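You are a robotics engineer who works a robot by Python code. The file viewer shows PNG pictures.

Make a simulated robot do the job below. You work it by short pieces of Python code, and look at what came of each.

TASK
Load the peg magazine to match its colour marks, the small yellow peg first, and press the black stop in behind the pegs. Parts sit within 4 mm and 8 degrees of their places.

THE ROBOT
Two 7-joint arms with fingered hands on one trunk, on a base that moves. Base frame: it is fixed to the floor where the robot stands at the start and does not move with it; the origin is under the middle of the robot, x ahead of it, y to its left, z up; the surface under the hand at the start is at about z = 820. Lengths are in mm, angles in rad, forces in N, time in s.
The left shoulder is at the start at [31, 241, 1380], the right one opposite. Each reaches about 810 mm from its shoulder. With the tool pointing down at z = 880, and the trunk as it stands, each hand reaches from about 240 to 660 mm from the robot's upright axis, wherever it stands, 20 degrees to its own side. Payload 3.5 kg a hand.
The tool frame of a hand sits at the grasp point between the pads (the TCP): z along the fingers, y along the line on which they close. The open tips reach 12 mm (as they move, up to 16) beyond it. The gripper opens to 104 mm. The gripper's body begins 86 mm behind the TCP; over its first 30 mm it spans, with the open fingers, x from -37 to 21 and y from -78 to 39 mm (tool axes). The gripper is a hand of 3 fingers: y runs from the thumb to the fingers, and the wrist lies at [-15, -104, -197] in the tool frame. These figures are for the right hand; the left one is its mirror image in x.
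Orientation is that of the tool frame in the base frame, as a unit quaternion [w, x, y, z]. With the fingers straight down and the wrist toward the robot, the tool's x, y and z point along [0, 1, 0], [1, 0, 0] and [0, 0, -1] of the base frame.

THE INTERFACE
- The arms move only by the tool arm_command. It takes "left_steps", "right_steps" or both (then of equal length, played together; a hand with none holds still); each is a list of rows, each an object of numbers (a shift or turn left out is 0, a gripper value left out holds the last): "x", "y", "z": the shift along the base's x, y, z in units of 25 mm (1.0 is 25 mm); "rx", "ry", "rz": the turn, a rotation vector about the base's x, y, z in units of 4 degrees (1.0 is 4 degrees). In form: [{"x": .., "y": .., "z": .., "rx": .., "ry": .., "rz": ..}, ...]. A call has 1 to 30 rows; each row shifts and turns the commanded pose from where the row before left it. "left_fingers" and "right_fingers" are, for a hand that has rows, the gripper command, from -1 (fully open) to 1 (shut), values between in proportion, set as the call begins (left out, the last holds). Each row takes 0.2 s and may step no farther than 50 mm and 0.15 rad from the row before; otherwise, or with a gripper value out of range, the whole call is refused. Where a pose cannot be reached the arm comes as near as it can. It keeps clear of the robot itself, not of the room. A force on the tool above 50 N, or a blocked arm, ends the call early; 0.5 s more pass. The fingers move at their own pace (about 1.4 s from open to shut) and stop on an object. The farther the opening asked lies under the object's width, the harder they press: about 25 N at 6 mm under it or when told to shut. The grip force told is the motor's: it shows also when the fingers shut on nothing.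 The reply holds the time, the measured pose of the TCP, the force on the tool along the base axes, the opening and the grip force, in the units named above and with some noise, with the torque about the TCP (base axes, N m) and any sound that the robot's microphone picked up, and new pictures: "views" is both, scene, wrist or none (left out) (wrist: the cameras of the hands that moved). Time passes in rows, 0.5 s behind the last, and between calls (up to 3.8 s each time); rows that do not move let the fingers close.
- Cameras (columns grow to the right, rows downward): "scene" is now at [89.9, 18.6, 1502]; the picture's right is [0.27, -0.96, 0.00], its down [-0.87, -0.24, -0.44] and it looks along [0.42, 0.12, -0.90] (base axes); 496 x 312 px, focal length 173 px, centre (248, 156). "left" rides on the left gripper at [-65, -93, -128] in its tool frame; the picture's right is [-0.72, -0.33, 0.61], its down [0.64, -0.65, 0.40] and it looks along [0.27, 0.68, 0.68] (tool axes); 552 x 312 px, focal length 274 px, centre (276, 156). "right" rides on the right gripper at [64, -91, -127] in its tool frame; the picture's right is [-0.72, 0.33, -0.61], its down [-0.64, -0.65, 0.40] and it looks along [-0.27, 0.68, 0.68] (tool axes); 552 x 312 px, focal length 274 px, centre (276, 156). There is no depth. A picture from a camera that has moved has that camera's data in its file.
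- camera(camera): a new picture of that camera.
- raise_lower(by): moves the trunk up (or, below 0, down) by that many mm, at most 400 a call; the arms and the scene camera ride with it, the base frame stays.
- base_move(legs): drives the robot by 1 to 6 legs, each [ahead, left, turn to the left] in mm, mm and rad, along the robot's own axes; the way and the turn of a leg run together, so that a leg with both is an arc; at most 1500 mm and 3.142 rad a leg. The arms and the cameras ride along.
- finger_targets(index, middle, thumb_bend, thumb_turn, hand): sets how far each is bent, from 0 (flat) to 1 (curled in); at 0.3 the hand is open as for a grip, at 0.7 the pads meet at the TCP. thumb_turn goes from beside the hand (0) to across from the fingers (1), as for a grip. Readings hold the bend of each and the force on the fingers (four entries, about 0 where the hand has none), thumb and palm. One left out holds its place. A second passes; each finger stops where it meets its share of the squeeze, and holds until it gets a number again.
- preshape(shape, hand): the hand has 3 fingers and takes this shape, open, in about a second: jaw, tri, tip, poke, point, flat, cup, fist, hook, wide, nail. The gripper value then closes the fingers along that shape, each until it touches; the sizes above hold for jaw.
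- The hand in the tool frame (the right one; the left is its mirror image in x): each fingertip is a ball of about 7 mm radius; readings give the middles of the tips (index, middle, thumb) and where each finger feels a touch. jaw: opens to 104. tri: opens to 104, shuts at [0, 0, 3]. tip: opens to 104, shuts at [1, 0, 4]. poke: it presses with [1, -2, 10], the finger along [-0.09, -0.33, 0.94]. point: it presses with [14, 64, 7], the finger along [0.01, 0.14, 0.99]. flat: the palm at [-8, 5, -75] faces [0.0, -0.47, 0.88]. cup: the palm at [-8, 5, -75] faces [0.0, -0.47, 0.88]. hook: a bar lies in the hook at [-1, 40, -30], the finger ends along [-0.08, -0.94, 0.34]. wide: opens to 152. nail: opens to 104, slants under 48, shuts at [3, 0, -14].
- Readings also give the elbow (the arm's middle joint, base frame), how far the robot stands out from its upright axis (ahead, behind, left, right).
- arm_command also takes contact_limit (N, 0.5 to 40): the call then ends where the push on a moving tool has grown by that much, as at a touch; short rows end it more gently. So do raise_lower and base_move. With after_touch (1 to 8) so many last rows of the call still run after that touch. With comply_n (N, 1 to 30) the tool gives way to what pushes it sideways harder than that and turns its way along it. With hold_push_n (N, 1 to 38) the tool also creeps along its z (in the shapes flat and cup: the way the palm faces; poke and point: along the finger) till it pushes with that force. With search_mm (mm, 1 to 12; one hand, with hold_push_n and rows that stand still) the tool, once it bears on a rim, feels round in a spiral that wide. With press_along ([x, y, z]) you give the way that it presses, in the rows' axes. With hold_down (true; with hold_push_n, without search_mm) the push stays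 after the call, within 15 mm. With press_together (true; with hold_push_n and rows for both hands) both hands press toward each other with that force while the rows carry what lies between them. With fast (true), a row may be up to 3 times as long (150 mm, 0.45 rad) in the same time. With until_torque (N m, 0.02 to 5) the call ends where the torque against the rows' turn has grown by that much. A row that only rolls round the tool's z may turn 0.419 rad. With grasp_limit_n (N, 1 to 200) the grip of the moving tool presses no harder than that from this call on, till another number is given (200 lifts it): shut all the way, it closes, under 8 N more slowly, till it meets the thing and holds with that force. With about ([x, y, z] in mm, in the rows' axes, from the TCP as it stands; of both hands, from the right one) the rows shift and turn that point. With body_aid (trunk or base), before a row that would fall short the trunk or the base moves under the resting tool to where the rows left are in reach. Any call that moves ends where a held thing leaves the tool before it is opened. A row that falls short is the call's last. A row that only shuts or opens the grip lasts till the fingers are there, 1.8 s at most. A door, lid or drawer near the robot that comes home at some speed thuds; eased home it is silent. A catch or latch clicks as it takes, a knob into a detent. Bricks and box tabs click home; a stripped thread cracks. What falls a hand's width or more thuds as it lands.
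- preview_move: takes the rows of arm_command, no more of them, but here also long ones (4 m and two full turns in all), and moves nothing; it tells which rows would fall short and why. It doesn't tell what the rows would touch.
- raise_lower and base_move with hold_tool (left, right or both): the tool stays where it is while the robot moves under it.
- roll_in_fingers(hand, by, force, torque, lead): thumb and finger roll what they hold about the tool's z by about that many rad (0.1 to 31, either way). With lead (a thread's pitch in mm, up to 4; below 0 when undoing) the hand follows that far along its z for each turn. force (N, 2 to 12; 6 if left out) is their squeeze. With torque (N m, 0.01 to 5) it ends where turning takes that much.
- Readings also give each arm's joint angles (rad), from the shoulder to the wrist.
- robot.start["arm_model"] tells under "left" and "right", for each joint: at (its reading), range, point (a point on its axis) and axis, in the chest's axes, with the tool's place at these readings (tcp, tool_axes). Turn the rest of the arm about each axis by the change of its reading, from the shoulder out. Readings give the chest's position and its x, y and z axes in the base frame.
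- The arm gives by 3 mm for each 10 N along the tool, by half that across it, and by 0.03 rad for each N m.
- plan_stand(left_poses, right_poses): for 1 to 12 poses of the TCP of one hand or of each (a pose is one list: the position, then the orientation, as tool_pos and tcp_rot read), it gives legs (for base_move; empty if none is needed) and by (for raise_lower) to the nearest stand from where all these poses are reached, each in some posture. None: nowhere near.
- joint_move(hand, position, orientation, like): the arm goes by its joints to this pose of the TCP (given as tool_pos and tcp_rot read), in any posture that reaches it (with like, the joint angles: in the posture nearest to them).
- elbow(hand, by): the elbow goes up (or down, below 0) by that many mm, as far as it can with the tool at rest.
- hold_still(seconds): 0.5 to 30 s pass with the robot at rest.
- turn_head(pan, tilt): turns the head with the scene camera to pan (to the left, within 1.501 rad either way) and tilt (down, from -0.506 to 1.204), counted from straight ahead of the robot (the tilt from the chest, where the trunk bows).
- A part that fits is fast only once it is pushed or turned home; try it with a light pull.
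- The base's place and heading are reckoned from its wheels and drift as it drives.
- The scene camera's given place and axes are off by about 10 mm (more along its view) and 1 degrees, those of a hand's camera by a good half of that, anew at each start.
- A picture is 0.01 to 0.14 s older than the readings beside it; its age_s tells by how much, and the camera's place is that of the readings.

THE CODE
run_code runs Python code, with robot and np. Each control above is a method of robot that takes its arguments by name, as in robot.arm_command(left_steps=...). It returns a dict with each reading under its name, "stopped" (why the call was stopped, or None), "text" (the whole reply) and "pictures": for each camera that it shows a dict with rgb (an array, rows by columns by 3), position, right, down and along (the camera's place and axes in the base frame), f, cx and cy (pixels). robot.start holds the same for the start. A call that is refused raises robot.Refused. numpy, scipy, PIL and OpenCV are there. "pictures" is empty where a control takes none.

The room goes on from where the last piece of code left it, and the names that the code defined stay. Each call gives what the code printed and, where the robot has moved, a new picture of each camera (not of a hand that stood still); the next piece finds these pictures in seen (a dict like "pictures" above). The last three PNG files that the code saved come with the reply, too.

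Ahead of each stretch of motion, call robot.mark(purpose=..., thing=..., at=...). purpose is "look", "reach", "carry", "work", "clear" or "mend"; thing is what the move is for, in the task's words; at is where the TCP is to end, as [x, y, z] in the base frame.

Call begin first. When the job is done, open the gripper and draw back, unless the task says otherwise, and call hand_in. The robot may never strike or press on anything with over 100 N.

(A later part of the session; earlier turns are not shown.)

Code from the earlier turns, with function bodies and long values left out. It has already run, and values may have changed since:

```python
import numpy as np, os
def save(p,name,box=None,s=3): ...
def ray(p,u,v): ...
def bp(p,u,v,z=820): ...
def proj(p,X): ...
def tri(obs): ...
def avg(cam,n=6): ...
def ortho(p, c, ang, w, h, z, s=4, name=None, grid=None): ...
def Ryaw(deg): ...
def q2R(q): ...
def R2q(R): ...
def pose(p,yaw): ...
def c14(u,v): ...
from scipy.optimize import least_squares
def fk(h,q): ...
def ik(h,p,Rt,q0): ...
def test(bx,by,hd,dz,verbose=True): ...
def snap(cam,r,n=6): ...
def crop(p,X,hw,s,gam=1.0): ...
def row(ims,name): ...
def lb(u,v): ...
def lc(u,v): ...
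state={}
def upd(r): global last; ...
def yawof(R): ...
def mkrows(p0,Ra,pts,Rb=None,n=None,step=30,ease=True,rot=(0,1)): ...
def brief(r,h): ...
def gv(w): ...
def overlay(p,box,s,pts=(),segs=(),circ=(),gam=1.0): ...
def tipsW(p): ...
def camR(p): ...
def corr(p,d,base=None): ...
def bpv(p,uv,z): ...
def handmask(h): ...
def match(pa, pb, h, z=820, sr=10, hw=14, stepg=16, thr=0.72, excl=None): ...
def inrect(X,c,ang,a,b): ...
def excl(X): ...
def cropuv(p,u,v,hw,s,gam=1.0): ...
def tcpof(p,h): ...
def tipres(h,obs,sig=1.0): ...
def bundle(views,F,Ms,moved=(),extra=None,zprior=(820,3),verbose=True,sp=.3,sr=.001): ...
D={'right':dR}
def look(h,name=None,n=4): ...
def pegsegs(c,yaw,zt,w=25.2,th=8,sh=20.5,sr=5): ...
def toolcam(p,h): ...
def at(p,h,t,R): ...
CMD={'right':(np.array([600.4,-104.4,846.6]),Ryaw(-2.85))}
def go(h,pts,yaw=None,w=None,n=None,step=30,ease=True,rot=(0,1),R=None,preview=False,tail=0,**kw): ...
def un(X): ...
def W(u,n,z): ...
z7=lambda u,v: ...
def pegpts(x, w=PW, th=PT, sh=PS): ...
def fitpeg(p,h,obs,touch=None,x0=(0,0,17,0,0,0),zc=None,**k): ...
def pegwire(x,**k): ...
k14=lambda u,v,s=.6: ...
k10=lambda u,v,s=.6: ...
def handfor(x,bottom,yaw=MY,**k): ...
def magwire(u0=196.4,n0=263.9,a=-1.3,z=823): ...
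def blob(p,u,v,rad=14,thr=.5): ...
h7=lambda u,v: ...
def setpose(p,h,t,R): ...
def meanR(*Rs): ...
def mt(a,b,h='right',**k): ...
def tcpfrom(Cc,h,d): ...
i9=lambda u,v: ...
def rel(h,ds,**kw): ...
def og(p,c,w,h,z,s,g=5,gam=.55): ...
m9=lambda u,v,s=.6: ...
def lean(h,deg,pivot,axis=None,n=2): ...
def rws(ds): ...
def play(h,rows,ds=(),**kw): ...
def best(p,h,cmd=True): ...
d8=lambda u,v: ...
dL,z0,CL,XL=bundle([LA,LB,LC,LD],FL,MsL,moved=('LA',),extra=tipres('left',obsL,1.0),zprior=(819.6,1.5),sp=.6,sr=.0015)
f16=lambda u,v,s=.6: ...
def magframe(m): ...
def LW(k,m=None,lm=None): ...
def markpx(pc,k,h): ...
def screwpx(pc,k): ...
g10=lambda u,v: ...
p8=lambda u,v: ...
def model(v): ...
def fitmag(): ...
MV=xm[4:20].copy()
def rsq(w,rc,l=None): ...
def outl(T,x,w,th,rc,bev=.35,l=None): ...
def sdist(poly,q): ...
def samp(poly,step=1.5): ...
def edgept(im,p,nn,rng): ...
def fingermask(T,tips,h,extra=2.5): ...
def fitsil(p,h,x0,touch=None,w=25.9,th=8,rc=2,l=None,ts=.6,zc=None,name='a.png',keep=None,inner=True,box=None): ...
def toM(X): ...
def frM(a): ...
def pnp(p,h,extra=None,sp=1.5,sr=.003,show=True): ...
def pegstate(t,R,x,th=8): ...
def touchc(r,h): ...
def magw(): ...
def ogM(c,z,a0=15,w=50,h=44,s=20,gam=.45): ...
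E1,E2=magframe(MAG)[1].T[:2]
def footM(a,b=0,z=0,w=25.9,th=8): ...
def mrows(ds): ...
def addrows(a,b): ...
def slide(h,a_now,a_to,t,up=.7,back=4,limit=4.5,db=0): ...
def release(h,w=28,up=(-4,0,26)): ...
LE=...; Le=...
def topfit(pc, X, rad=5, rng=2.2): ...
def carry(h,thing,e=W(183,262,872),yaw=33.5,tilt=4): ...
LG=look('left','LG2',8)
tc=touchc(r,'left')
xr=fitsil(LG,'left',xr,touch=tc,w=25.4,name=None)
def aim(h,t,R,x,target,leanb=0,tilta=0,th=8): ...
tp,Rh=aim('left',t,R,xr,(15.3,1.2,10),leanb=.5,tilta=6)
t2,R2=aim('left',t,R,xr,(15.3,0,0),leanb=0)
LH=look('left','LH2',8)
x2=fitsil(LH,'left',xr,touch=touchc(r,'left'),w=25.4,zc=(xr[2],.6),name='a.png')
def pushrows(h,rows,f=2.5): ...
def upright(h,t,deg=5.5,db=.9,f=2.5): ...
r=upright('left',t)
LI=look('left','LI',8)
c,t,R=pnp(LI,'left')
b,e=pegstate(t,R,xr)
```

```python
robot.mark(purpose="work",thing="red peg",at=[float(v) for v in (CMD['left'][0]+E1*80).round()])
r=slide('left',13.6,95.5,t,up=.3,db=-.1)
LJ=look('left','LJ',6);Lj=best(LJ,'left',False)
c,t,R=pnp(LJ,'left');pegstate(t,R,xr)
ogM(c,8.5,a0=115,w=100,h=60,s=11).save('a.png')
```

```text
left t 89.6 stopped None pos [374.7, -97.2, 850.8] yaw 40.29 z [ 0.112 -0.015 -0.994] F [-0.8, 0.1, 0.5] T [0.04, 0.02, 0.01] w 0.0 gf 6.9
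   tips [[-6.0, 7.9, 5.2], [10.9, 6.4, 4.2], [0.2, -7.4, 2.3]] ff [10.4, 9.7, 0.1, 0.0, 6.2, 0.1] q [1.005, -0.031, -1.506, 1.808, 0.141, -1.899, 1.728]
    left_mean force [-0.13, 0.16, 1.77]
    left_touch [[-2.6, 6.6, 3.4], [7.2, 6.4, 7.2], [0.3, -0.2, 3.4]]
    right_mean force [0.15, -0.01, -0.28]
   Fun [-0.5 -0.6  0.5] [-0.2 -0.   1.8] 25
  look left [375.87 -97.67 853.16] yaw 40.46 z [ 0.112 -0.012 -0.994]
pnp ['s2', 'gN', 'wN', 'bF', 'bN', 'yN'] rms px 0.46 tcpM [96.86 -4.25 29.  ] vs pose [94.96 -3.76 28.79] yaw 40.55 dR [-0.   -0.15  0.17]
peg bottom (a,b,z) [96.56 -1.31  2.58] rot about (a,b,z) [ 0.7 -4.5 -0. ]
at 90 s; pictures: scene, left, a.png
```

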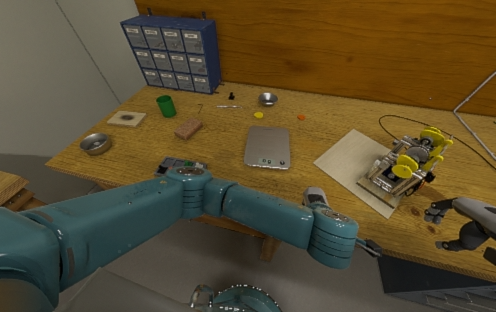

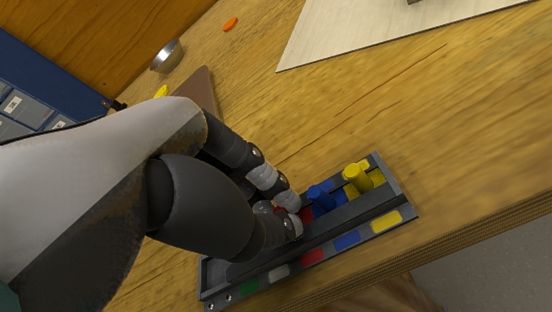

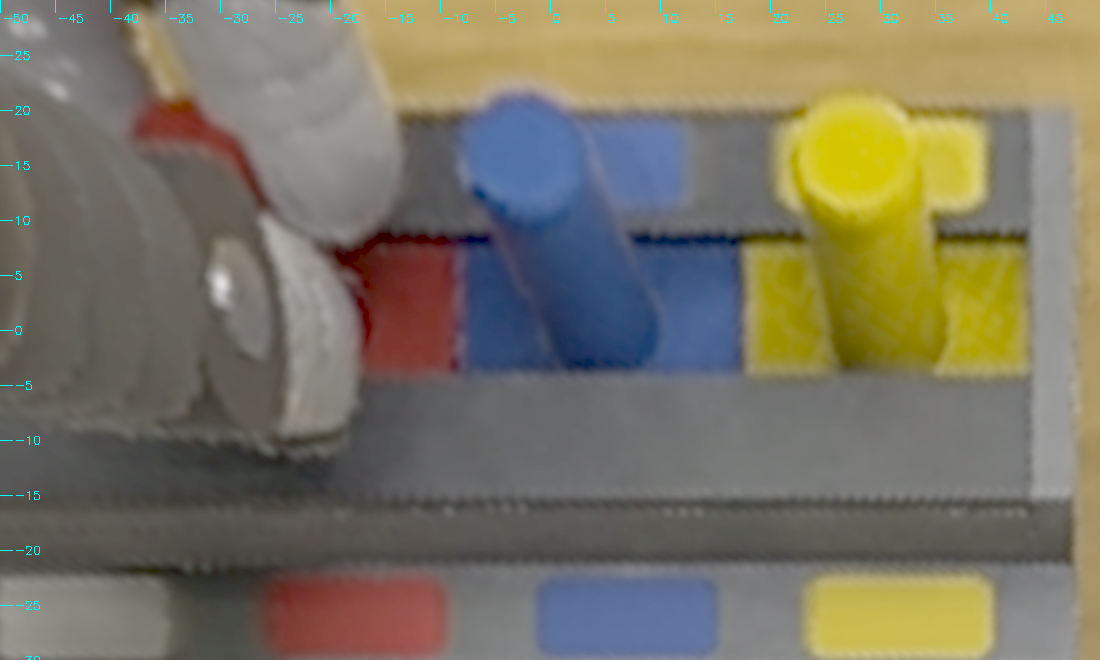

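```python
def fetch(prev,thing,key,stem,yaw=34.3):
    global LE,Le
    h='left';p0=CMD[h][0]
    robot.mark(purpose="clear",thing=prev,at=[float(v) for v in (p0+W(-4,0,26)).round()])
    r=release(h,27)
    LK=look(h,'LK',4);best(LK,h);c,t,R=pnp(LK,h);ogM(c,8.5,a0=95,w=140,h=60,s=8).save('b.png')
    if r['stopped'] is not None or r['left_grip_force']>1: return r
    g=W(stem[0]+.8,stem[1]-.8,851.8);p0=CMD[h][0]
    robot.mark(purpose="reach",thing=thing,at=[float(v) for v in g.round()])
    r=go(h,[p0+W(-30,6,17),W(120,298,902),g+W(55,-6,49),g+W(5,0,34),g+W(0,0,16),g],yaw=yaw,step=33,rot=(0,.8))
    LE=look(h,'LE_'+key,6);Le=best(LE,h)
    uv,n,e=topfit(Le,W(stem[0],stem[1],852.4));T=toolcam(LE,h);zt=LE['tcp'][2]-852.4
    print('top px',uv,n,round(e,2),'stem in tool',bp(T,*uv,zt),'tcp',un(LE['tcp']))
    o=overlay(Le,(240,160,340,260),9,pts=[bp(Le,*uv,852.4)],segs=pegsegs(W(stem[0],stem[1],0),34.3,831.8,25.5),circ=[(Y,7) for Y in tipsW(LE)],gam=.6);o.save('a.png')
    return r
r=fetch("red peg","white peg",'white',(-88.2,344.6))
```

```text
left t 91.9 stopped None pos [372.9, -94.2, 876.9] yaw 40.44 z [ 0.111 -0.016 -0.994] F [0.9, -0.2, 0.0] T [-0.02, 0.0, 0.01] w 25.0 gf 0.1
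   tips [[-6.5, 21.4, 3.9], [11.3, 21.4, 4.3], [0.0, -21.9, 3.1]] ff [0.0, 0.0, 0.0, 0.0, 0.0, 0.0] q [1.089, -0.024, -1.51, 1.866, 0.236, -1.948, 1.772]
  look left [373.06 -95.24 878.08] yaw 40.42 z [ 0.112 -0.016 -0.994]
pnp ['s2', 'rN', 'bF', 'bN', 'yF', 'yN'] rms px 0.39 tcpM [92.64 -4.58 54.74] vs pose [91.44 -4.21 54.92] yaw 40.50 dR [-0.01 -0.14  0.12]
left t 95.2 stopped None pos [237.8, 265.4, 849.8] yaw 34.56 z [ 0.003  0.001 -1.   ] F [-0.3, 0.2, -0.4] T [-0.01, 0.0, 0.0] w 25.0 gf 0.0
   tips [[-6.5, 21.4, 3.9], [11.3, 21.4, 4.3], [0.0, -21.9, 3.1]] ff [0.1, 0.0, 0.0, 0.0, 0.0, 0.1] q [1.007, 1.213, -1.292, 2.157, 0.541, -1.1, 1.234]
  look left [236.61 265.92 850.78] yaw 34.70 z [ 0.001  0.002 -1.   ]
top px [279.815 213.625] 25 0.16 stem in tool [ 1.936  2.268 -1.606] tcp [-87.532 344.739 850.794]
at 95 s; pictures: scene, left, b.png, a.png
```

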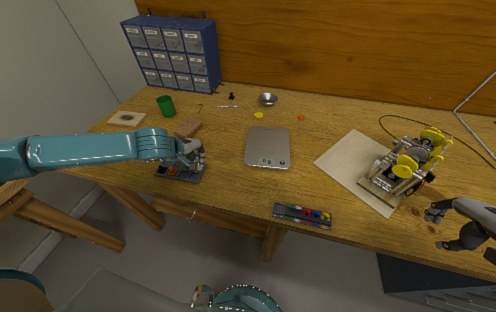

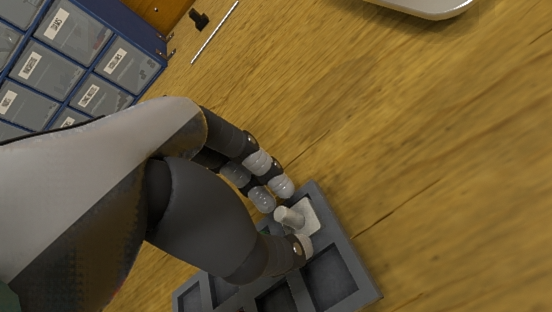

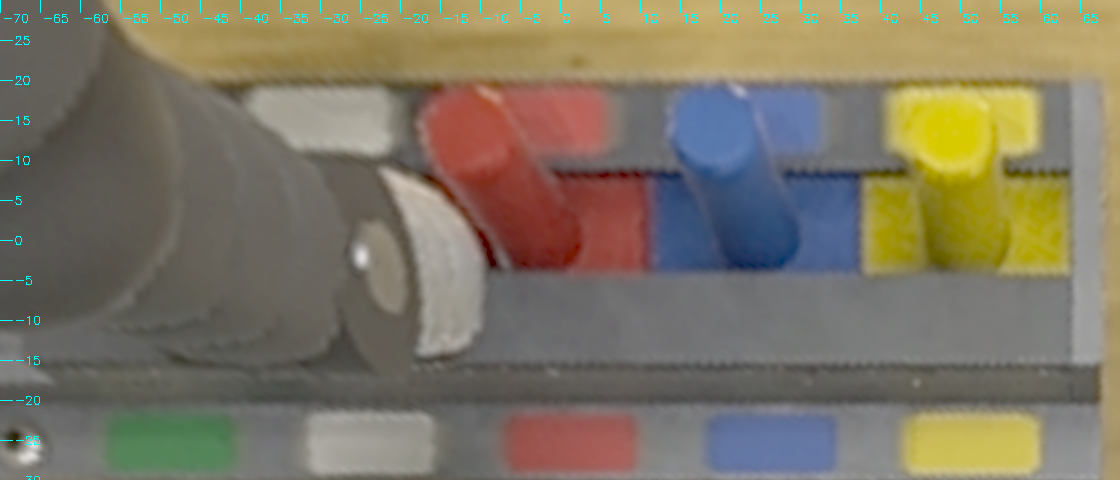

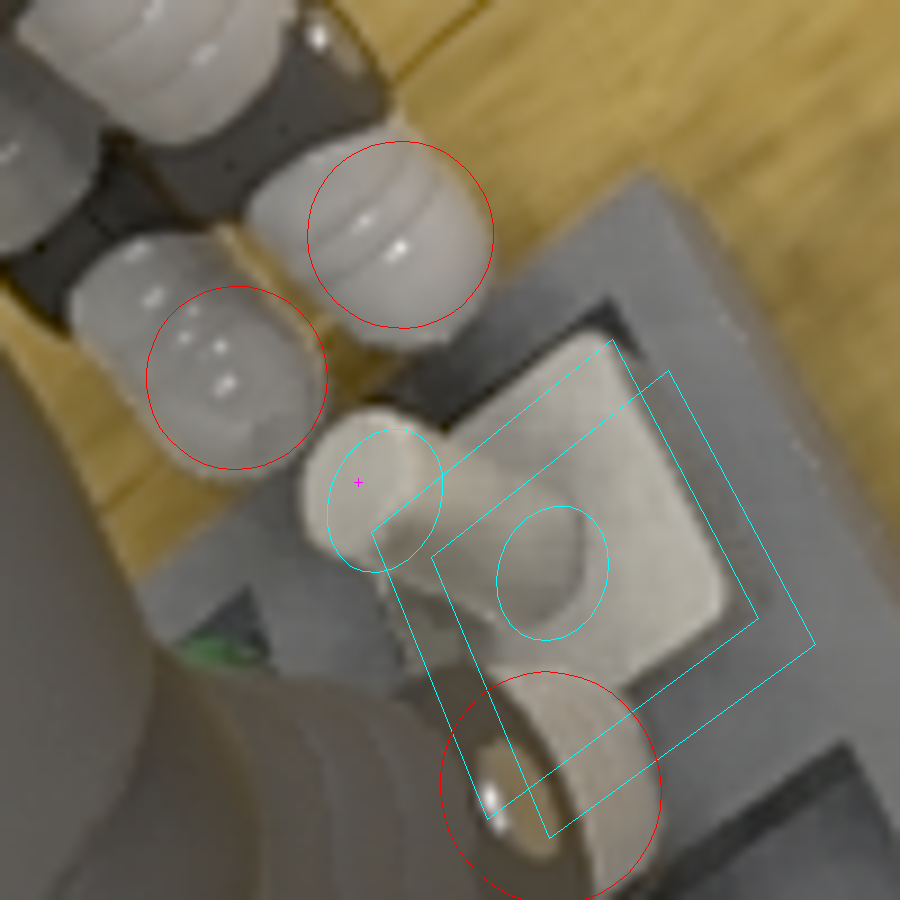

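```python
def trayX(tr,i,j,ci,cj):
    u0,n0,z,a,p,s=tr;a=np.radians(a);x=p*i+ci*s/2;y=-p*j+cj*s/2
    return W(u0+x*np.cos(a)-y*np.sin(a),n0+x*np.sin(a)+y*np.cos(a),z)
TR=np.array([-208,346,829,.3,40,28.4])
def trayedges(pc,tr,occ,empty):
    im=255*(np.asarray(pc['rgb'])/255.)**.7;out=[]
    for i in range(4):
        for j in range(2):
            for (c0,c1) in [((-1,1),(1,1)),((1,1),(1,-1)),((-1,1),(-1,-1)),((-1,-1),(1,-1))]:
                if (i,j) not in empty: continue
                A,B=trayX(tr,i,j,*c0),trayX(tr,i,j,*c1);s=np.linspace(.15,.85,7)[:,None];a=proj(pc,A+(B-A)*s)
                d=a[-1]-a[0];d/=np.linalg.norm(d);nn=np.tile([d[1],-d[0]],(len(a),1))
                ok=(a[:,0]>5)&(a[:,0]<547)&(a[:,1]>5)&(a[:,1]<307)&~occ(a)
                if ok.sum()<2: continue
                q,g,k=edgept(im,a[ok],nn[ok],1.8)
                out+=[((i,j,c0,c1),x) for x in q[k&(g>5)]]
    return out
def lineres(pc,tr,E):
    o=[]
    for (i,j,c0,c1),q in E:
        a,b=proj(pc,np.array([trayX(tr,i,j,*c0),trayX(tr,i,j,*c1)]));d=(b-a)/np.linalg.norm(b-a);o.append(d[0]*(q-a)[1]-d[1]*(q-a)[0])
    return np.array(o)
overlay(Le,(160,160,400,312),6,segs=[[trayX(TR,i,j,*c) for c in [(-1,1),(1,1),(1,-1),(-1,-1),(-1,1)]] for i in range(4) for j in range(2)],gam=.55).save('a.png')
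overlay(CL['LD'],(260,110,540,312),5,segs=[[trayX(TR,i,j,*c) for c in [(-1,1),(1,1),(1,-1),(-1,-1),(-1,1)]] for i in range(4) for j in range(2)],gam=.55).save('b.png')
```

```text
at 95 s; pictures: a.png, b.png
```

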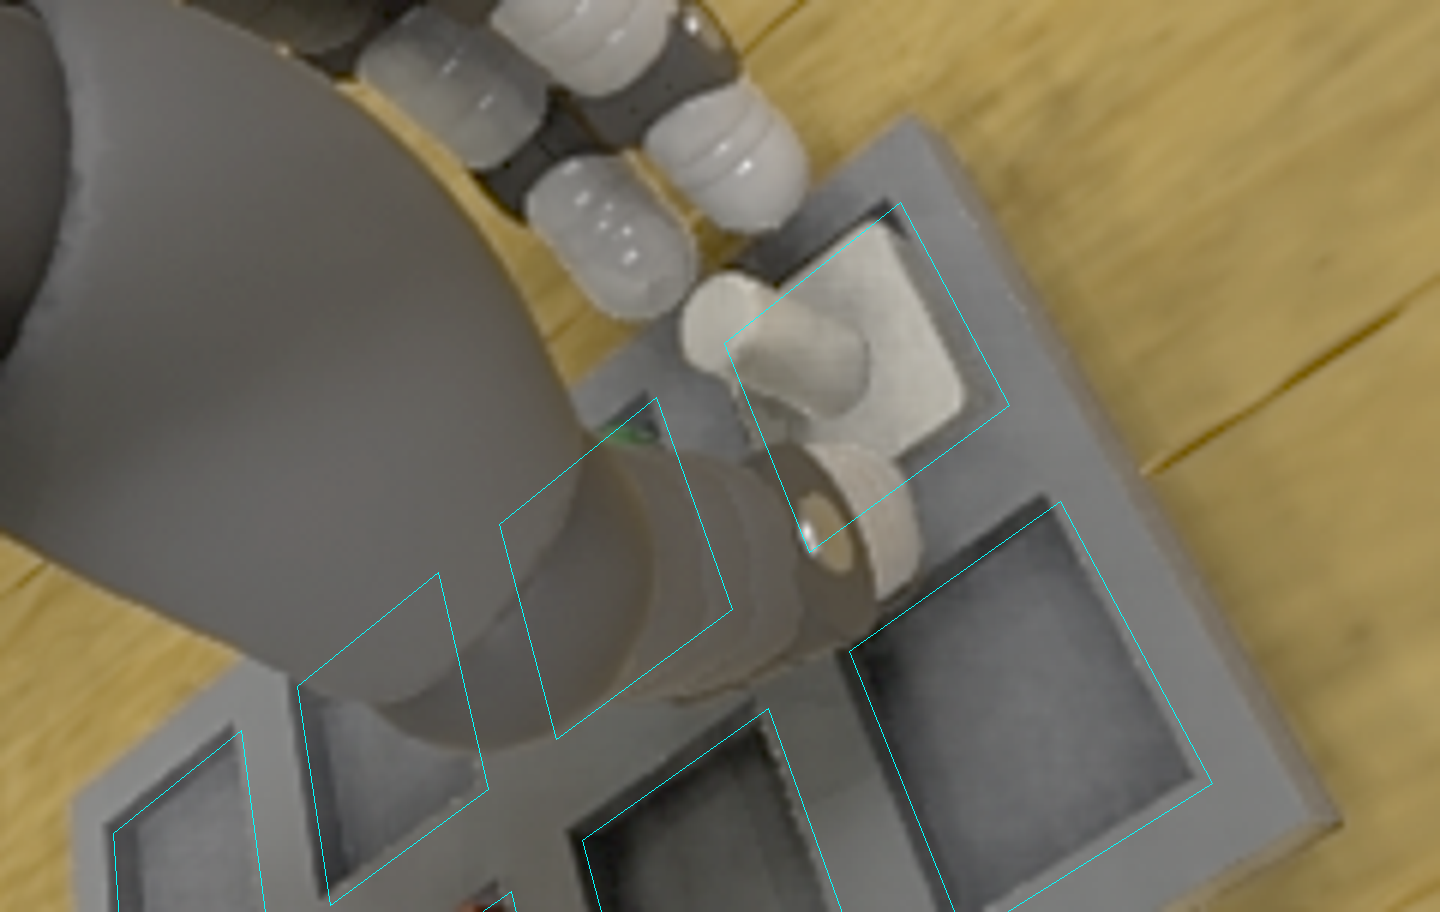

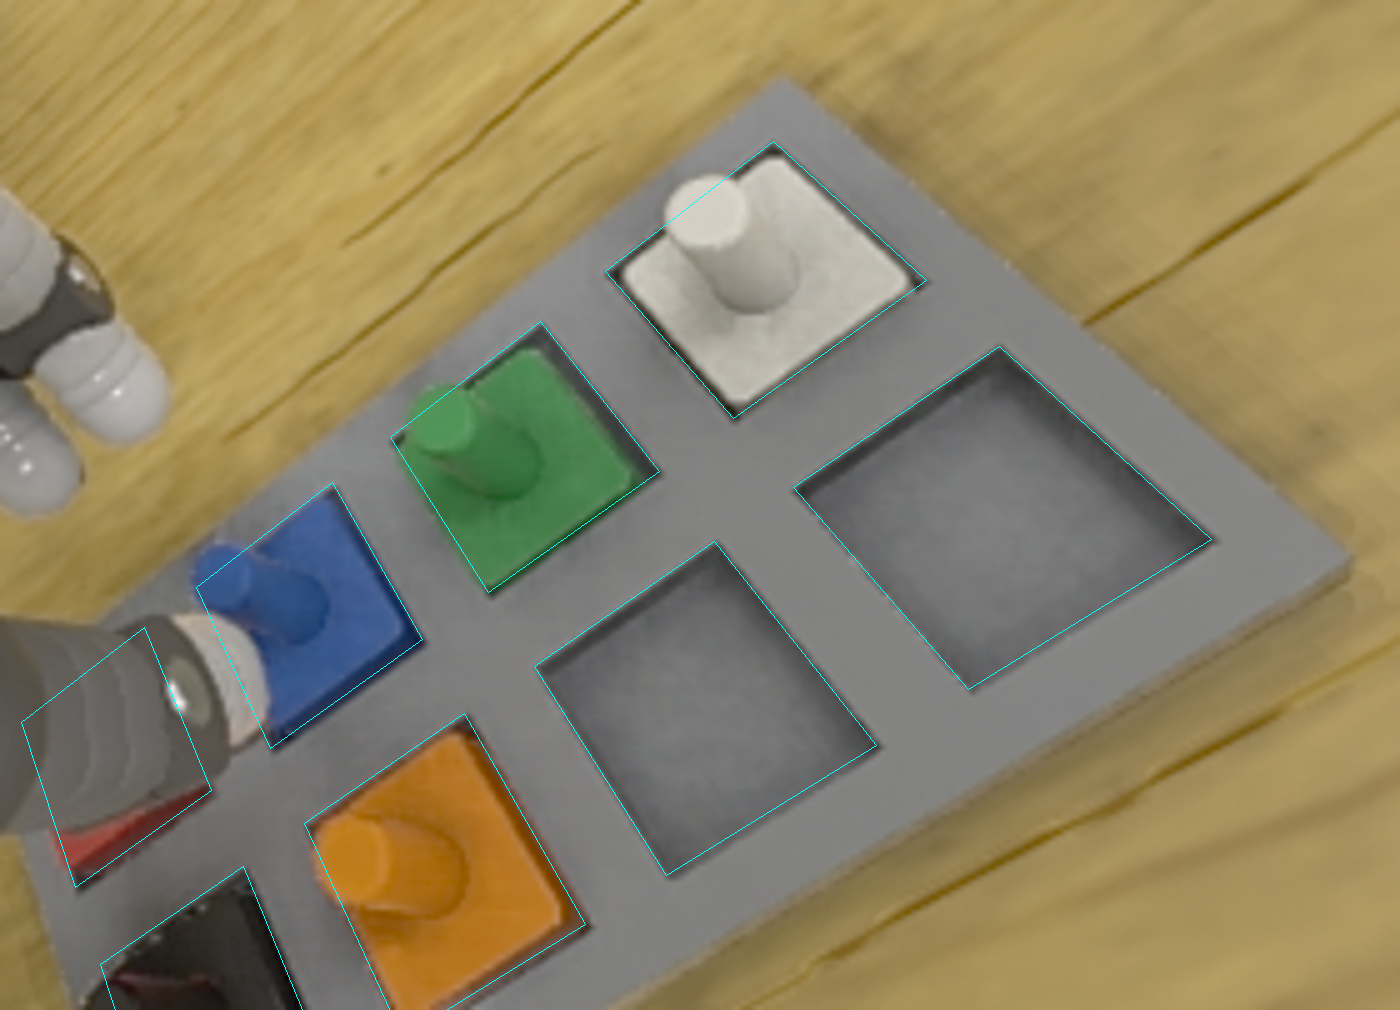

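```python
def pnpX(p,h,obs,sp=2,sr=.003):
    def f(x):
        c=corr(p,D[h]+x*np.r_[[sr]*3,[sp]*3]);return np.r_[x,np.concatenate([(proj(c,X)-uv)/.5 for X,uv in obs])]
    s=least_squares(f,np.zeros(6));c=corr(p,D[h]+s.x*np.r_[[sr]*3,[sp]*3]);t,R=tcpfrom(c,h,D[h])
    print('rms px %.2f'%(.5*np.sqrt(np.mean(s.fun[6:]**2))),'tcp',un(t),'yaw %.2f'%yawof(R));return c,t,R
e6=lambda u,v:np.array([160+u/6,160+v/6])
obs=[(trayX(TR,*k),e6(*uv)) for k,uv in [((3,0,1,1),(888,194)),((3,1,1,1),(1045,491)),((3,1,-1,1),(835,650)),((3,1,1,-1),(1194,777)),((2,1,-1,1),(566,829)),((2,1,1,1),(756,699)),((2,0,1,1),(648,389)),((0,0,-1,1),(104,826)),((0,0,1,1),(233,724)),((1,0,-1,-1),(320,897))]]
c,t,R=pnpX(LE,'left',obs)
X=bp(c,279.8,213.6,852.4);print(un(X),R.T@(X-t))
```

```text
rms px 0.38 tcp [-86.982 343.7   849.609] yaw 34.64
[-88.316 345.118 852.4  ] [ 1.319  1.437 -2.789]
at 95 s; pictures: none, as the robot has not moved
```

```python
CMD['left']=(t,meanR(state['left'][1],q2R(last['left_tcp_rot'])))
r=rel('left',[(-.4,.3,1.9)]+[(0,0,0)]*5,w=0,grasp_limit_n=10)
LF=look('left','LF',6);Lf=best(LF,'left')
print(touchc(r,'left'))
overlay(Lf,(240,160,340,260),8,gam=.6).save('a.png')
```

```text
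left t 96.8 stopped None pos [236.0, 266.1, 851.1] yaw 34.56 z [ 0.003  0.001 -1.   ] F [0.3, 0.4, -0.6] T [0.0, 0.01, 0.03] w 1.4 gf 8.4
   tips [[-6.3, 5.0, 4.2], [11.1, 6.6, 3.8], [-0.1, -8.7, 3.2]] ff [5.6, 4.1, 0.0, 0.0, 6.7, 0.0] q [1.011, 1.215, -1.288, 2.159, 0.546, -1.103, 1.23]
    left_mean force [0.03, -0.12, 0.23]
    left_touch [[-2.1, 3.2, 4.5], [6.6, 4.3, 3.9], [0.8, -3.9, 3.6]]
    right_mean force [0.04, -0.11, -0.11]
   un [-88.6 344.5 851.1] cmd [-87.4 344.  851.5] Fun [-0.2  0.5 -0.6]
  look left [237.07 264.82 853.15] yaw 34.71 z [-0.     0.001 -1.   ]
[2.818 0.899 3.733]
at 97 s; pictures: scene, left, a.png
```

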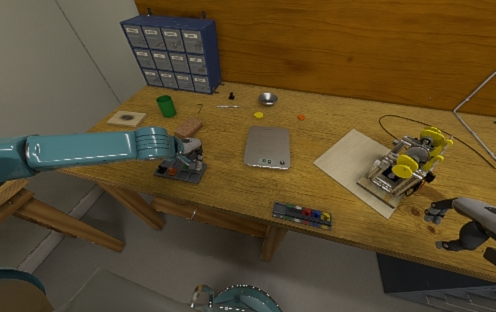

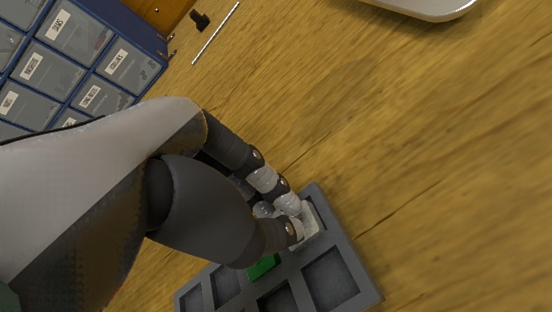

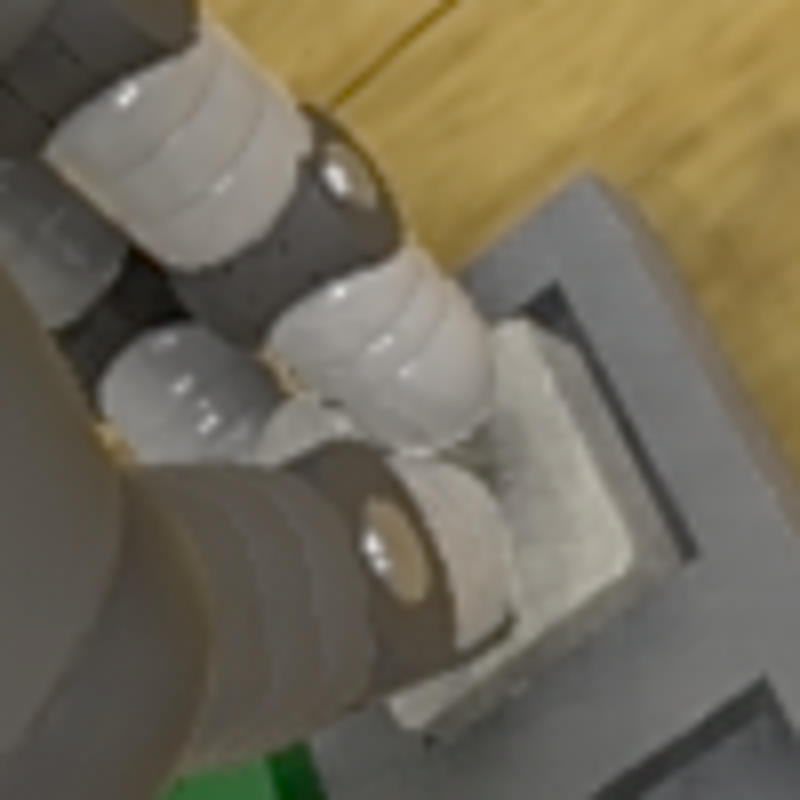

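```python
def measure(key,x0):
    global LG,c,t,R,tc
    LG=look('left','LG_'+key,10);best(LG,'left')
    c,t,R=pnp(LG,'left');tc=touchc(last,'left');print(tc)
    x=fitsil(LG,'left',x0,touch=tc,w=25.4,name='a.png');pegstate(t,R,x);return x
r=carry('left',"white peg",tilt=6)
xw=measure('white',[2.8,.8,18.3,2,0,0])
```

```text
left t 99.8 stopped None pos [319.8, -4.2, 872.1] yaw 33.75 z [ 0.088  0.055 -0.995] F [0.6, 0.5, 0.8] T [0.0, -0.01, 0.0] w 1.4 gf 7.5
   tips [[-6.3, 5.0, 4.2], [11.1, 6.6, 3.8], [-0.1, -8.7, 3.2]] ff [5.1, 4.3, 0.0, 0.0, 5.6, 0.0] q [1.056, 0.319, -1.501, 2.185, 0.197, -1.911, 1.611]
    left_touch [[-2.3, 3.4, 3.7], [6.4, 4.1, 4.0], [1.0, -3.5, 3.1]]
  look left [321.15  -3.95 873.33] yaw 33.74 z [ 0.09   0.054 -0.994]
pnp ['s1', 's2', 'gF', 'gN', 'wF', 'wN', 'rF', 'rN'] rms px 0.32 tcpM [-11.39   0.73  48.71] vs pose [-13.05   0.47  49.29] yaw 33.84 dR [-0.   -0.15  0.16]
[2.818 0.899 3.733]
peg [ 2.4 -0.6 17.7  5.2 -0.5 -0.6] sd [0.3 0.4 0.8 1.3 1.2 0.8] n 52 30 rms 0.38 tail [0.5 0.4] bottom [ 2.3 -1.3 25.7]
peg bottom (a,b,z) [-13.58   2.04  22.99] rot about (a,b,z) [ 0.8 -0.9  1.5]
at 100 s; pictures: scene, left, a.png
```

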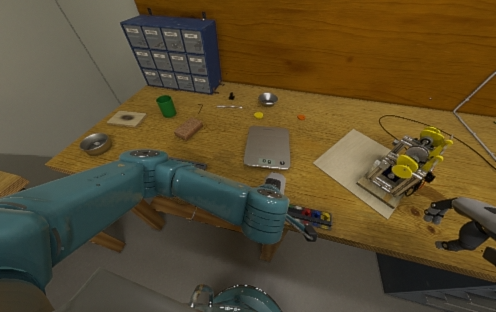

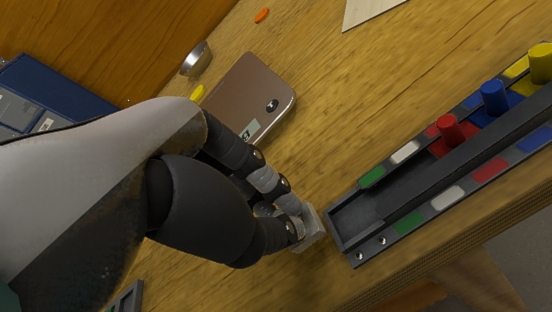

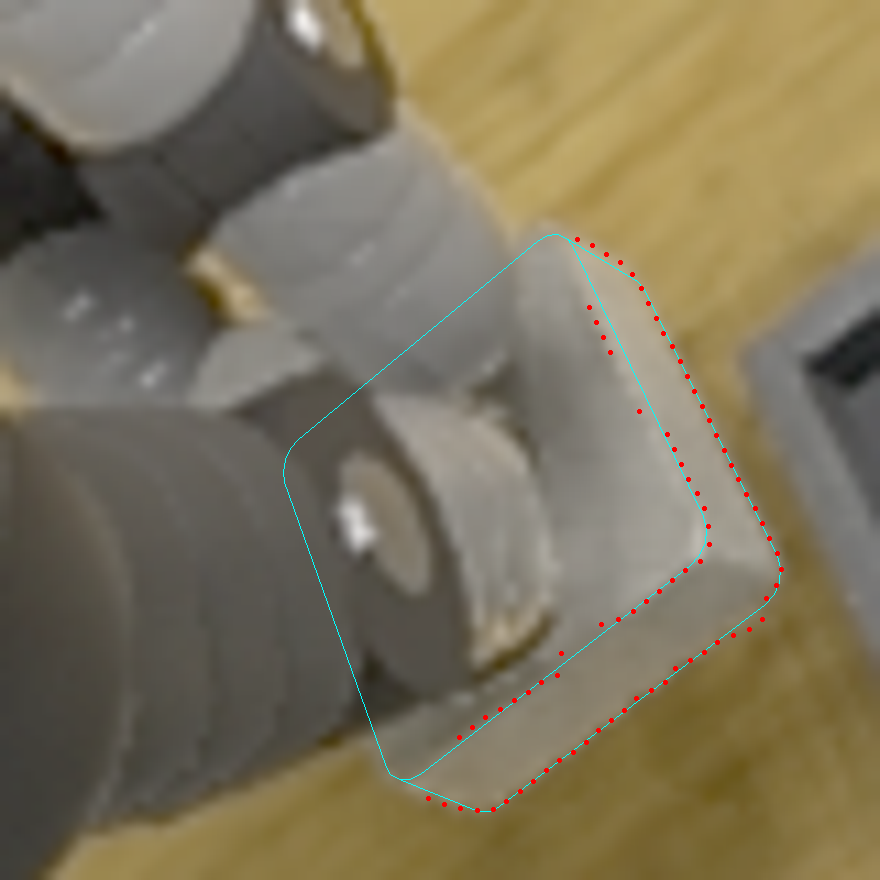

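```python
def hover(thing,x,target=(16,1.0,11),tilta=5):
    global c,t,R,LH
    tp,Rh=aim('left',t,R,x,target,leanb=.3,tilta=tilta)
    robot.mark(purpose="carry",thing=thing,at=[float(v) for v in tp.round()])
    r=go('left',[tp+W(-7,1,7),tp],R=Rh,n=4)
    LH=look('left','LH',8);best(LH,'left')
    c,t,R=pnp(LH,'left');b,e=pegstate(t,R,x)
    x2=fitsil(LH,'left',x,touch=touchc(r,'left'),w=25.4,zc=(x[2],.6),name='a.png');pegstate(t,R,x2)
    ogM(c,MV[2],s=16).save('b.png');return b,e
b,e=hover("white peg",xw)
```

```text
left t 101.0 stopped None pos [333.8, -29.9, 860.9] yaw 32.23 z [ 0.145  0.093 -0.985] F [0.0, 1.0, -0.3] T [-0.01, -0.01, -0.03] w 1.4 gf 7.3
   tips [[-6.3, 5.0, 4.2], [11.1, 6.6, 3.8], [-0.1, -8.7, 3.2]] ff [5.0, 4.2, 0.0, 0.0, 5.6, 0.1] q [1.058, 0.223, -1.59, 2.105, 0.101, -1.908, 1.642]
    left_touch [[-2.1, 2.5, 4.2], [7.9, 4.4, 4.4], [0.1, -3.7, 3.0]]
  look left [335.22 -31.86 860.71] yaw 32.23 z [ 0.143  0.093 -0.985]
pnp ['s1', 's2', 'gF', 'gN', 'wF', 'wN', 'rF', 'rN', 'bN', 'yN'] rms px 0.33 tcpM [17.99 -2.91 36.87] vs pose [16.97 -2.38 37.29] yaw 32.39 dR [-0.04 -0.16  0.21]
peg bottom (a,b,z) [15.64  0.22 11.33] rot about (a,b,z) [ 4.7 -0.5  0. ]
peg [ 2.4 -0.7 17.7  6.4 -0.3 -0.1] sd [0.2 0.3 0.5 1.2 1.1 0.7] n 51 34 rms 0.26 tail [ 0.1 -0. ] bottom [ 2.3 -1.6 25.7]
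peg bottom (a,b,z) [15.64 -0.03 11.32] rot about (a,b,z) [ 3.6 -0.2 -0.4]
at 101 s; pictures: scene, left, a.png, b.png
```

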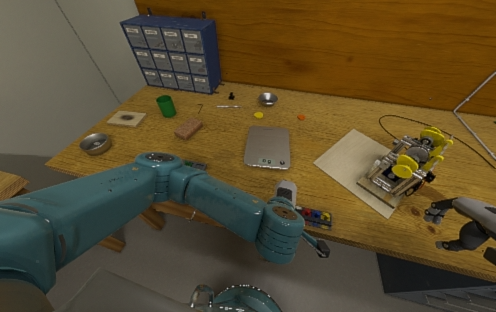

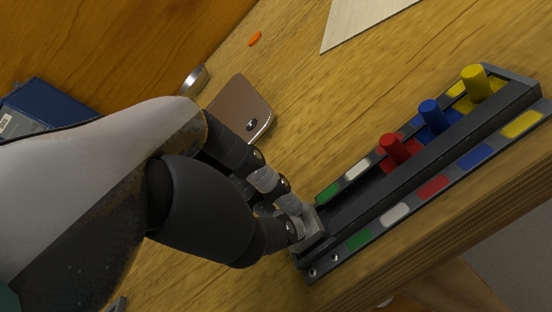

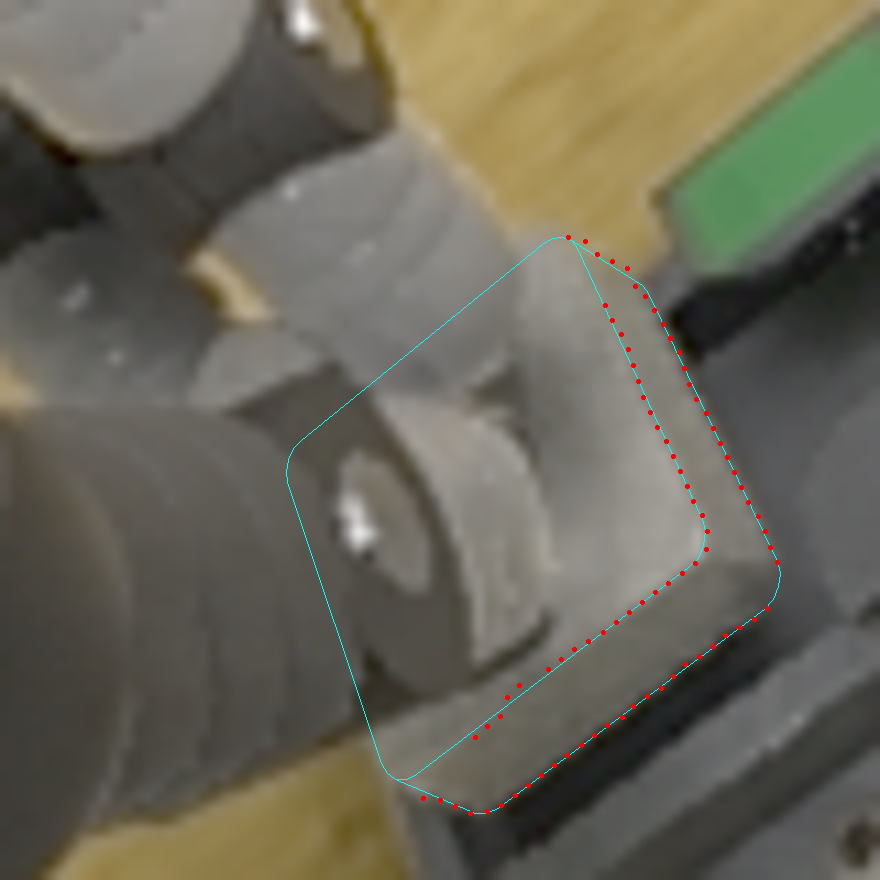

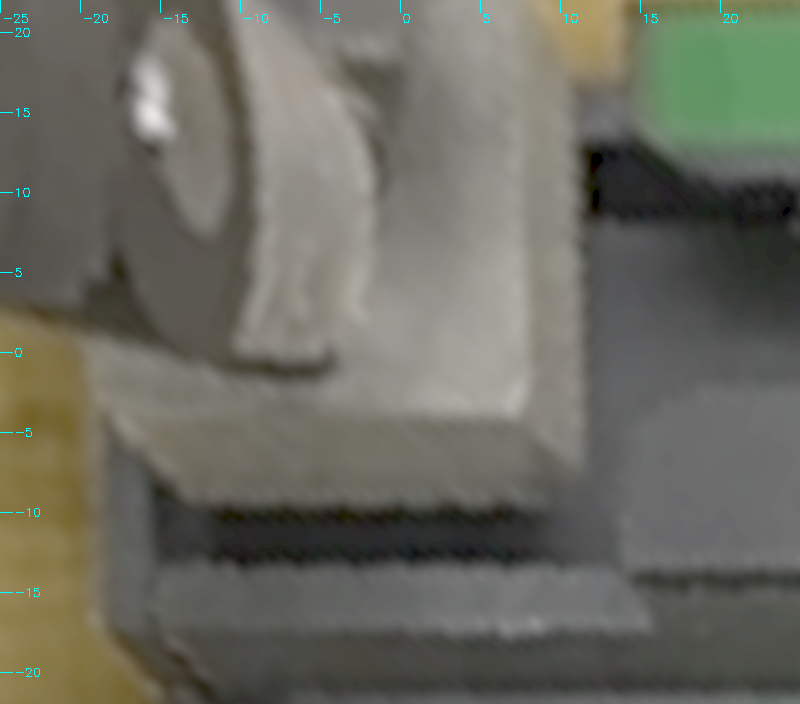

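```python
def check(x,name='a.png'):
    global c,t,R,LI
    LI=look('left','LI',8);best(LI,'left',False)
    c,t,R=pnp(LI,'left');b,e=pegstate(t,R,x)
    row([overlay(c,(250,170,370,280),6,gam=.5),ogM(c,8.5,s=15)],name);return b,e
robot.mark(purpose="carry",thing="white peg",at=[float(v) for v in (CMD['left'][0]+W(0,0,-9)).round()])
r=pushrows('left',mrows([(.3,1.0,0),(0,0,0),(0,0,0)]+[(0,-.7,0)]*4+[(0,0,0)]*3))
b,e=check(xw)
if b[2]<4.5:
    r=upright('left',t,deg=4.5,db=.9);b,e=check(xw,'b.png')
```

```text
left t 103.5 stopped None pos [332.9, -31.6, 853.7] yaw 32.28 z [ 0.142  0.092 -0.986] F [-1.6, -1.2, 1.6] T [-0.01, 0.01, 0.01] w 1.1 gf 9.6
   tips [[-6.9, 4.4, 3.9], [10.8, 6.5, 3.2], [-0.1, -8.7, 3.2]] ff [3.7, 6.1, 0.0, 0.0, 6.0, 0.1] q [1.044, 0.223, -1.6, 2.096, 0.086, -1.897, 1.648]
    left_mean force [-1.26, -0.62, 1.5]
    left_touch [[-2.4, 3.7, 4.1], [7.1, 3.8, 3.0], [0.3, -3.9, 3.6]]
    right_mean force [-0.14, 0.27, 0.41]
   Fun [ 0.1 -2.   1.6] [-0.2 -1.4  1.5]
  look left [333.46 -33.23 854.62] yaw 32.34 z [ 0.144  0.095 -0.985]
pnp ['s1', 's2', 'gF', 'gN', 'wF', 'wN', 'rF', 'rN', 'bF', 'bN', 'yN'] rms px 0.40 tcpM [18.23 -5.1  30.18] vs pose [17.5  -3.79 30.97] yaw 32.43 dR [-0.05 -0.09  0.1 ]
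peg bottom (a,b,z) [15.91 -2.04  4.62] rot about (a,b,z) [ 4.6 -0.5  0.1]
at 103 s; pictures: scene, left, a.png
```

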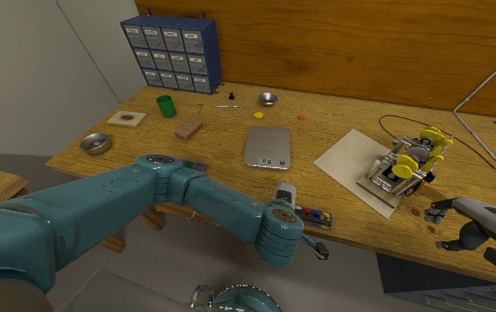

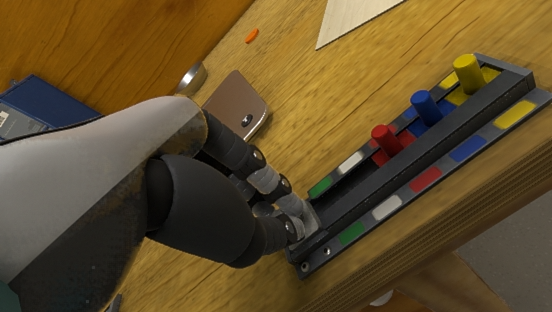

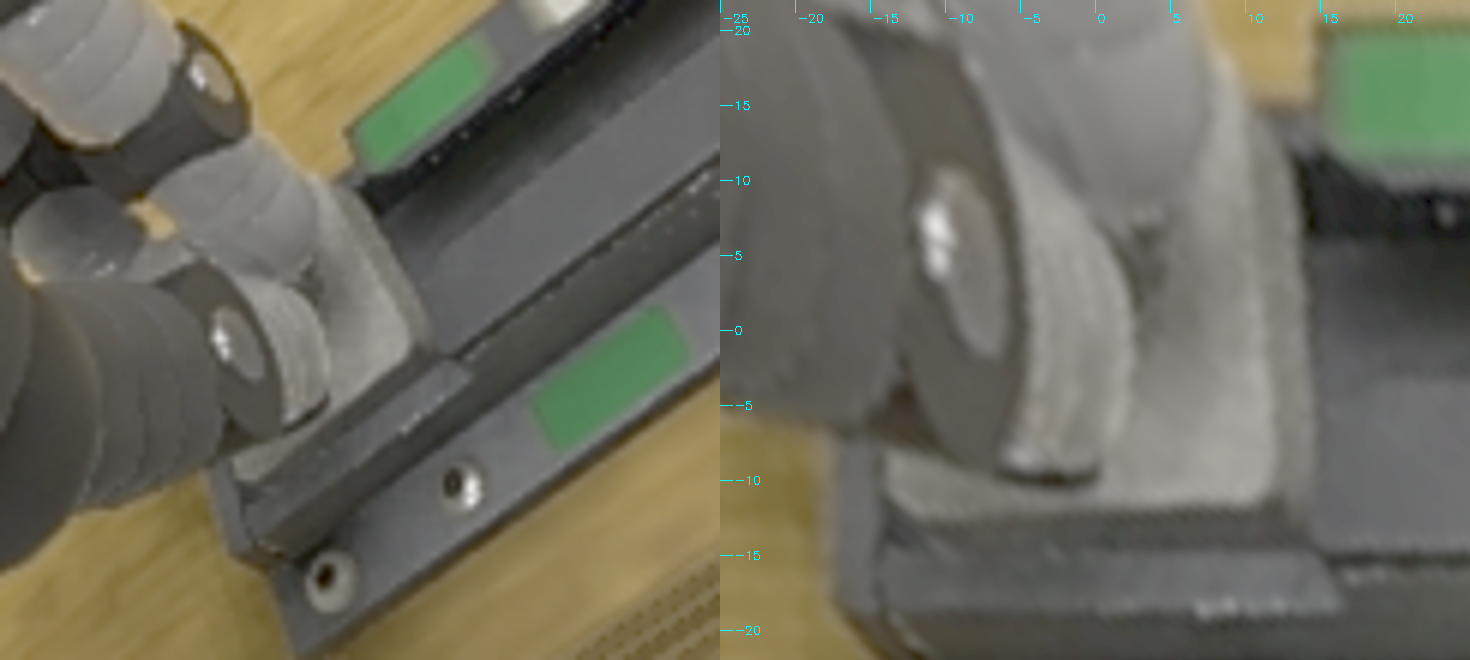

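```python
rows=addrows(lean('left',-3,CMD['left'][0]+[0,0,-3],axis=E1,n=3),mrows([(0,-.35,0)]*3))+[{}]*3
r=pushrows('left',rows)
b,e=check(xw)
```

```text
left t 105.0 stopped None pos [331.4, -31.4, 851.3] yaw 32.22 z [ 0.099  0.073 -0.992] F [0.7, 0.4, 2.0] T [0.03, -0.03, -0.01] w 0.0 gf 7.2
   tips [[-5.9, 4.1, 4.0], [10.6, 7.6, 4.6], [-0.3, -8.2, 2.8]] ff [6.5, 7.5, 0.0, 0.0, 5.3, 0.0] q [1.04, 0.225, -1.567, 2.086, 0.136, -1.89, 1.628]
    left_mean force [0.23, -0.27, 0.82]
    left_touch [[-1.0, 2.5, 4.1], [7.0, 5.5, 4.5], [1.4, -2.8, 3.0]]
    right_mean force [0.41, -0.23, 0.44]
   Fun [0.1 0.8 2. ] [0.4 0.  0.8]
  look left [331.8  -32.8  852.54] yaw 32.27 z [ 0.103  0.072 -0.992]
pnp ['s1', 's2', 'gF', 'gN', 'wF', 'wN', 'rF', 'rN', 'bN', 'yN'] rms px 0.32 tcpM [18.26 -5.46 29.04] vs pose [16.37 -4.95 28.73] yaw 32.36 dR [-0.03 -0.11  0.1 ]
peg bottom (a,b,z) [15.82 -3.59  3.38] rot about (a,b,z) [ 1.9 -0.3  0. ]
at 105 s; pictures: scene, a.png
```

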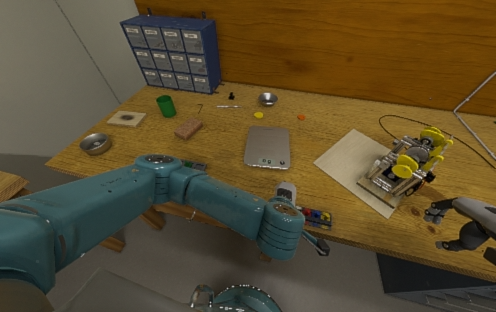

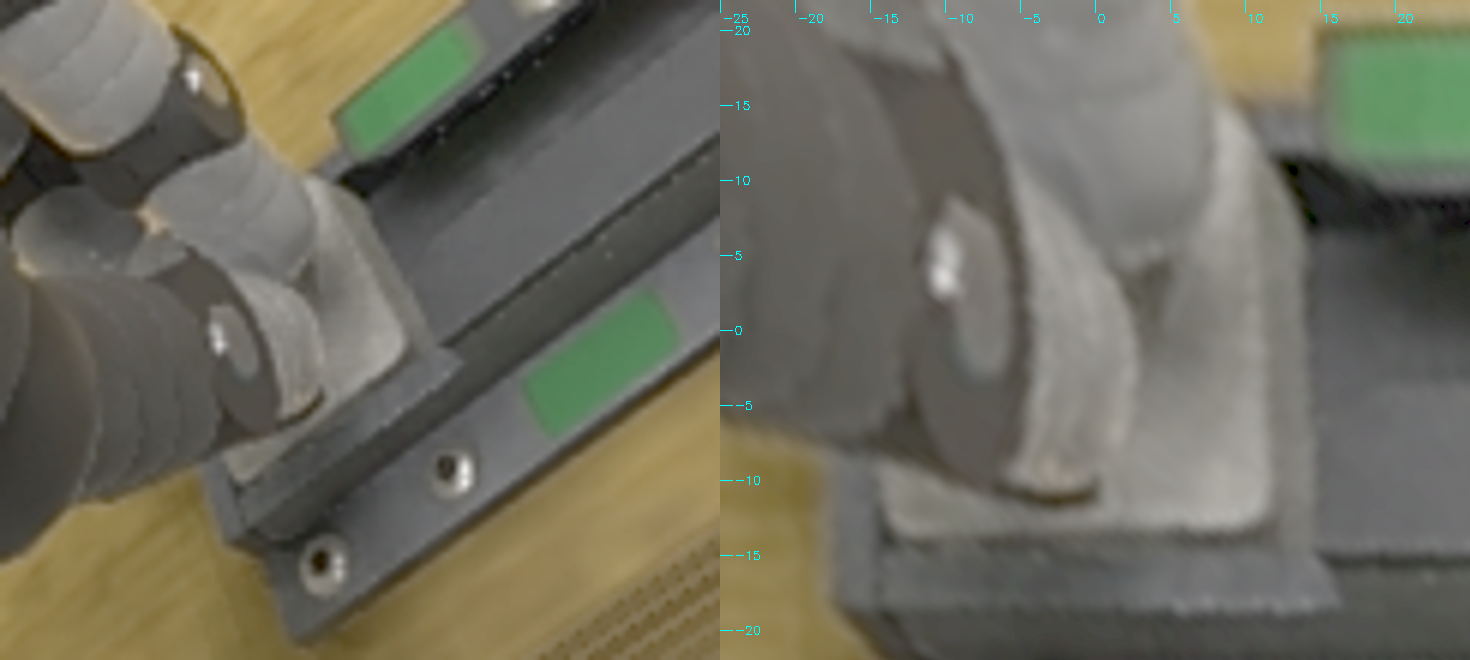

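```python
r=upright('left',t,deg=6.5,db=.4);b,e=check(xw)
```

```text
left t 106.5 stopped None pos [333.9, -29.5, 850.8] yaw 32.10 z [ 0.009  0.009 -1.   ] F [0.4, -1.5, 2.0] T [0.02, 0.0, 0.03] w 1.4 gf 10.5
   tips [[-5.9, 4.1, 4.0], [11.5, 6.8, 2.6], [0.1, -7.2, 1.8]] ff [7.1, 8.0, 0.0, 0.0, 8.5, 0.0] q [1.037, 0.234, -1.48, 2.049, 0.269, -1.85, 1.574]
    left_mean force [-0.35, -0.44, 2.4]
    left_touch [[-0.7, 2.3, 3.7], [8.0, 4.2, 3.5], [2.1, -2.8, 1.5]]
    right_mean force [0.17, 0.08, 0.12]
   Fun [ 1.5 -0.5  2. ] [ 0.2 -0.5  2.4]
  look left [334.12 -30.73 851.73] yaw 32.12 z [ 0.009  0.009 -1.   ]
pnp ['s1', 's2', 'gF', 'gN', 'wF', 'wN', 'rF', 'rN', 'bF', 'bN', 'yN'] rms px 0.34 tcpM [18.28 -2.05 27.11] vs pose [16.02 -1.85 28.08] yaw 32.25 dR [-0.04 -0.11  0.14]
peg bottom (a,b,z) [15.94 -3.07  1.4 ] rot about (a,b,z) [-4.6 -0.5 -0.1]
at 106 s; pictures: scene, left, a.png
```

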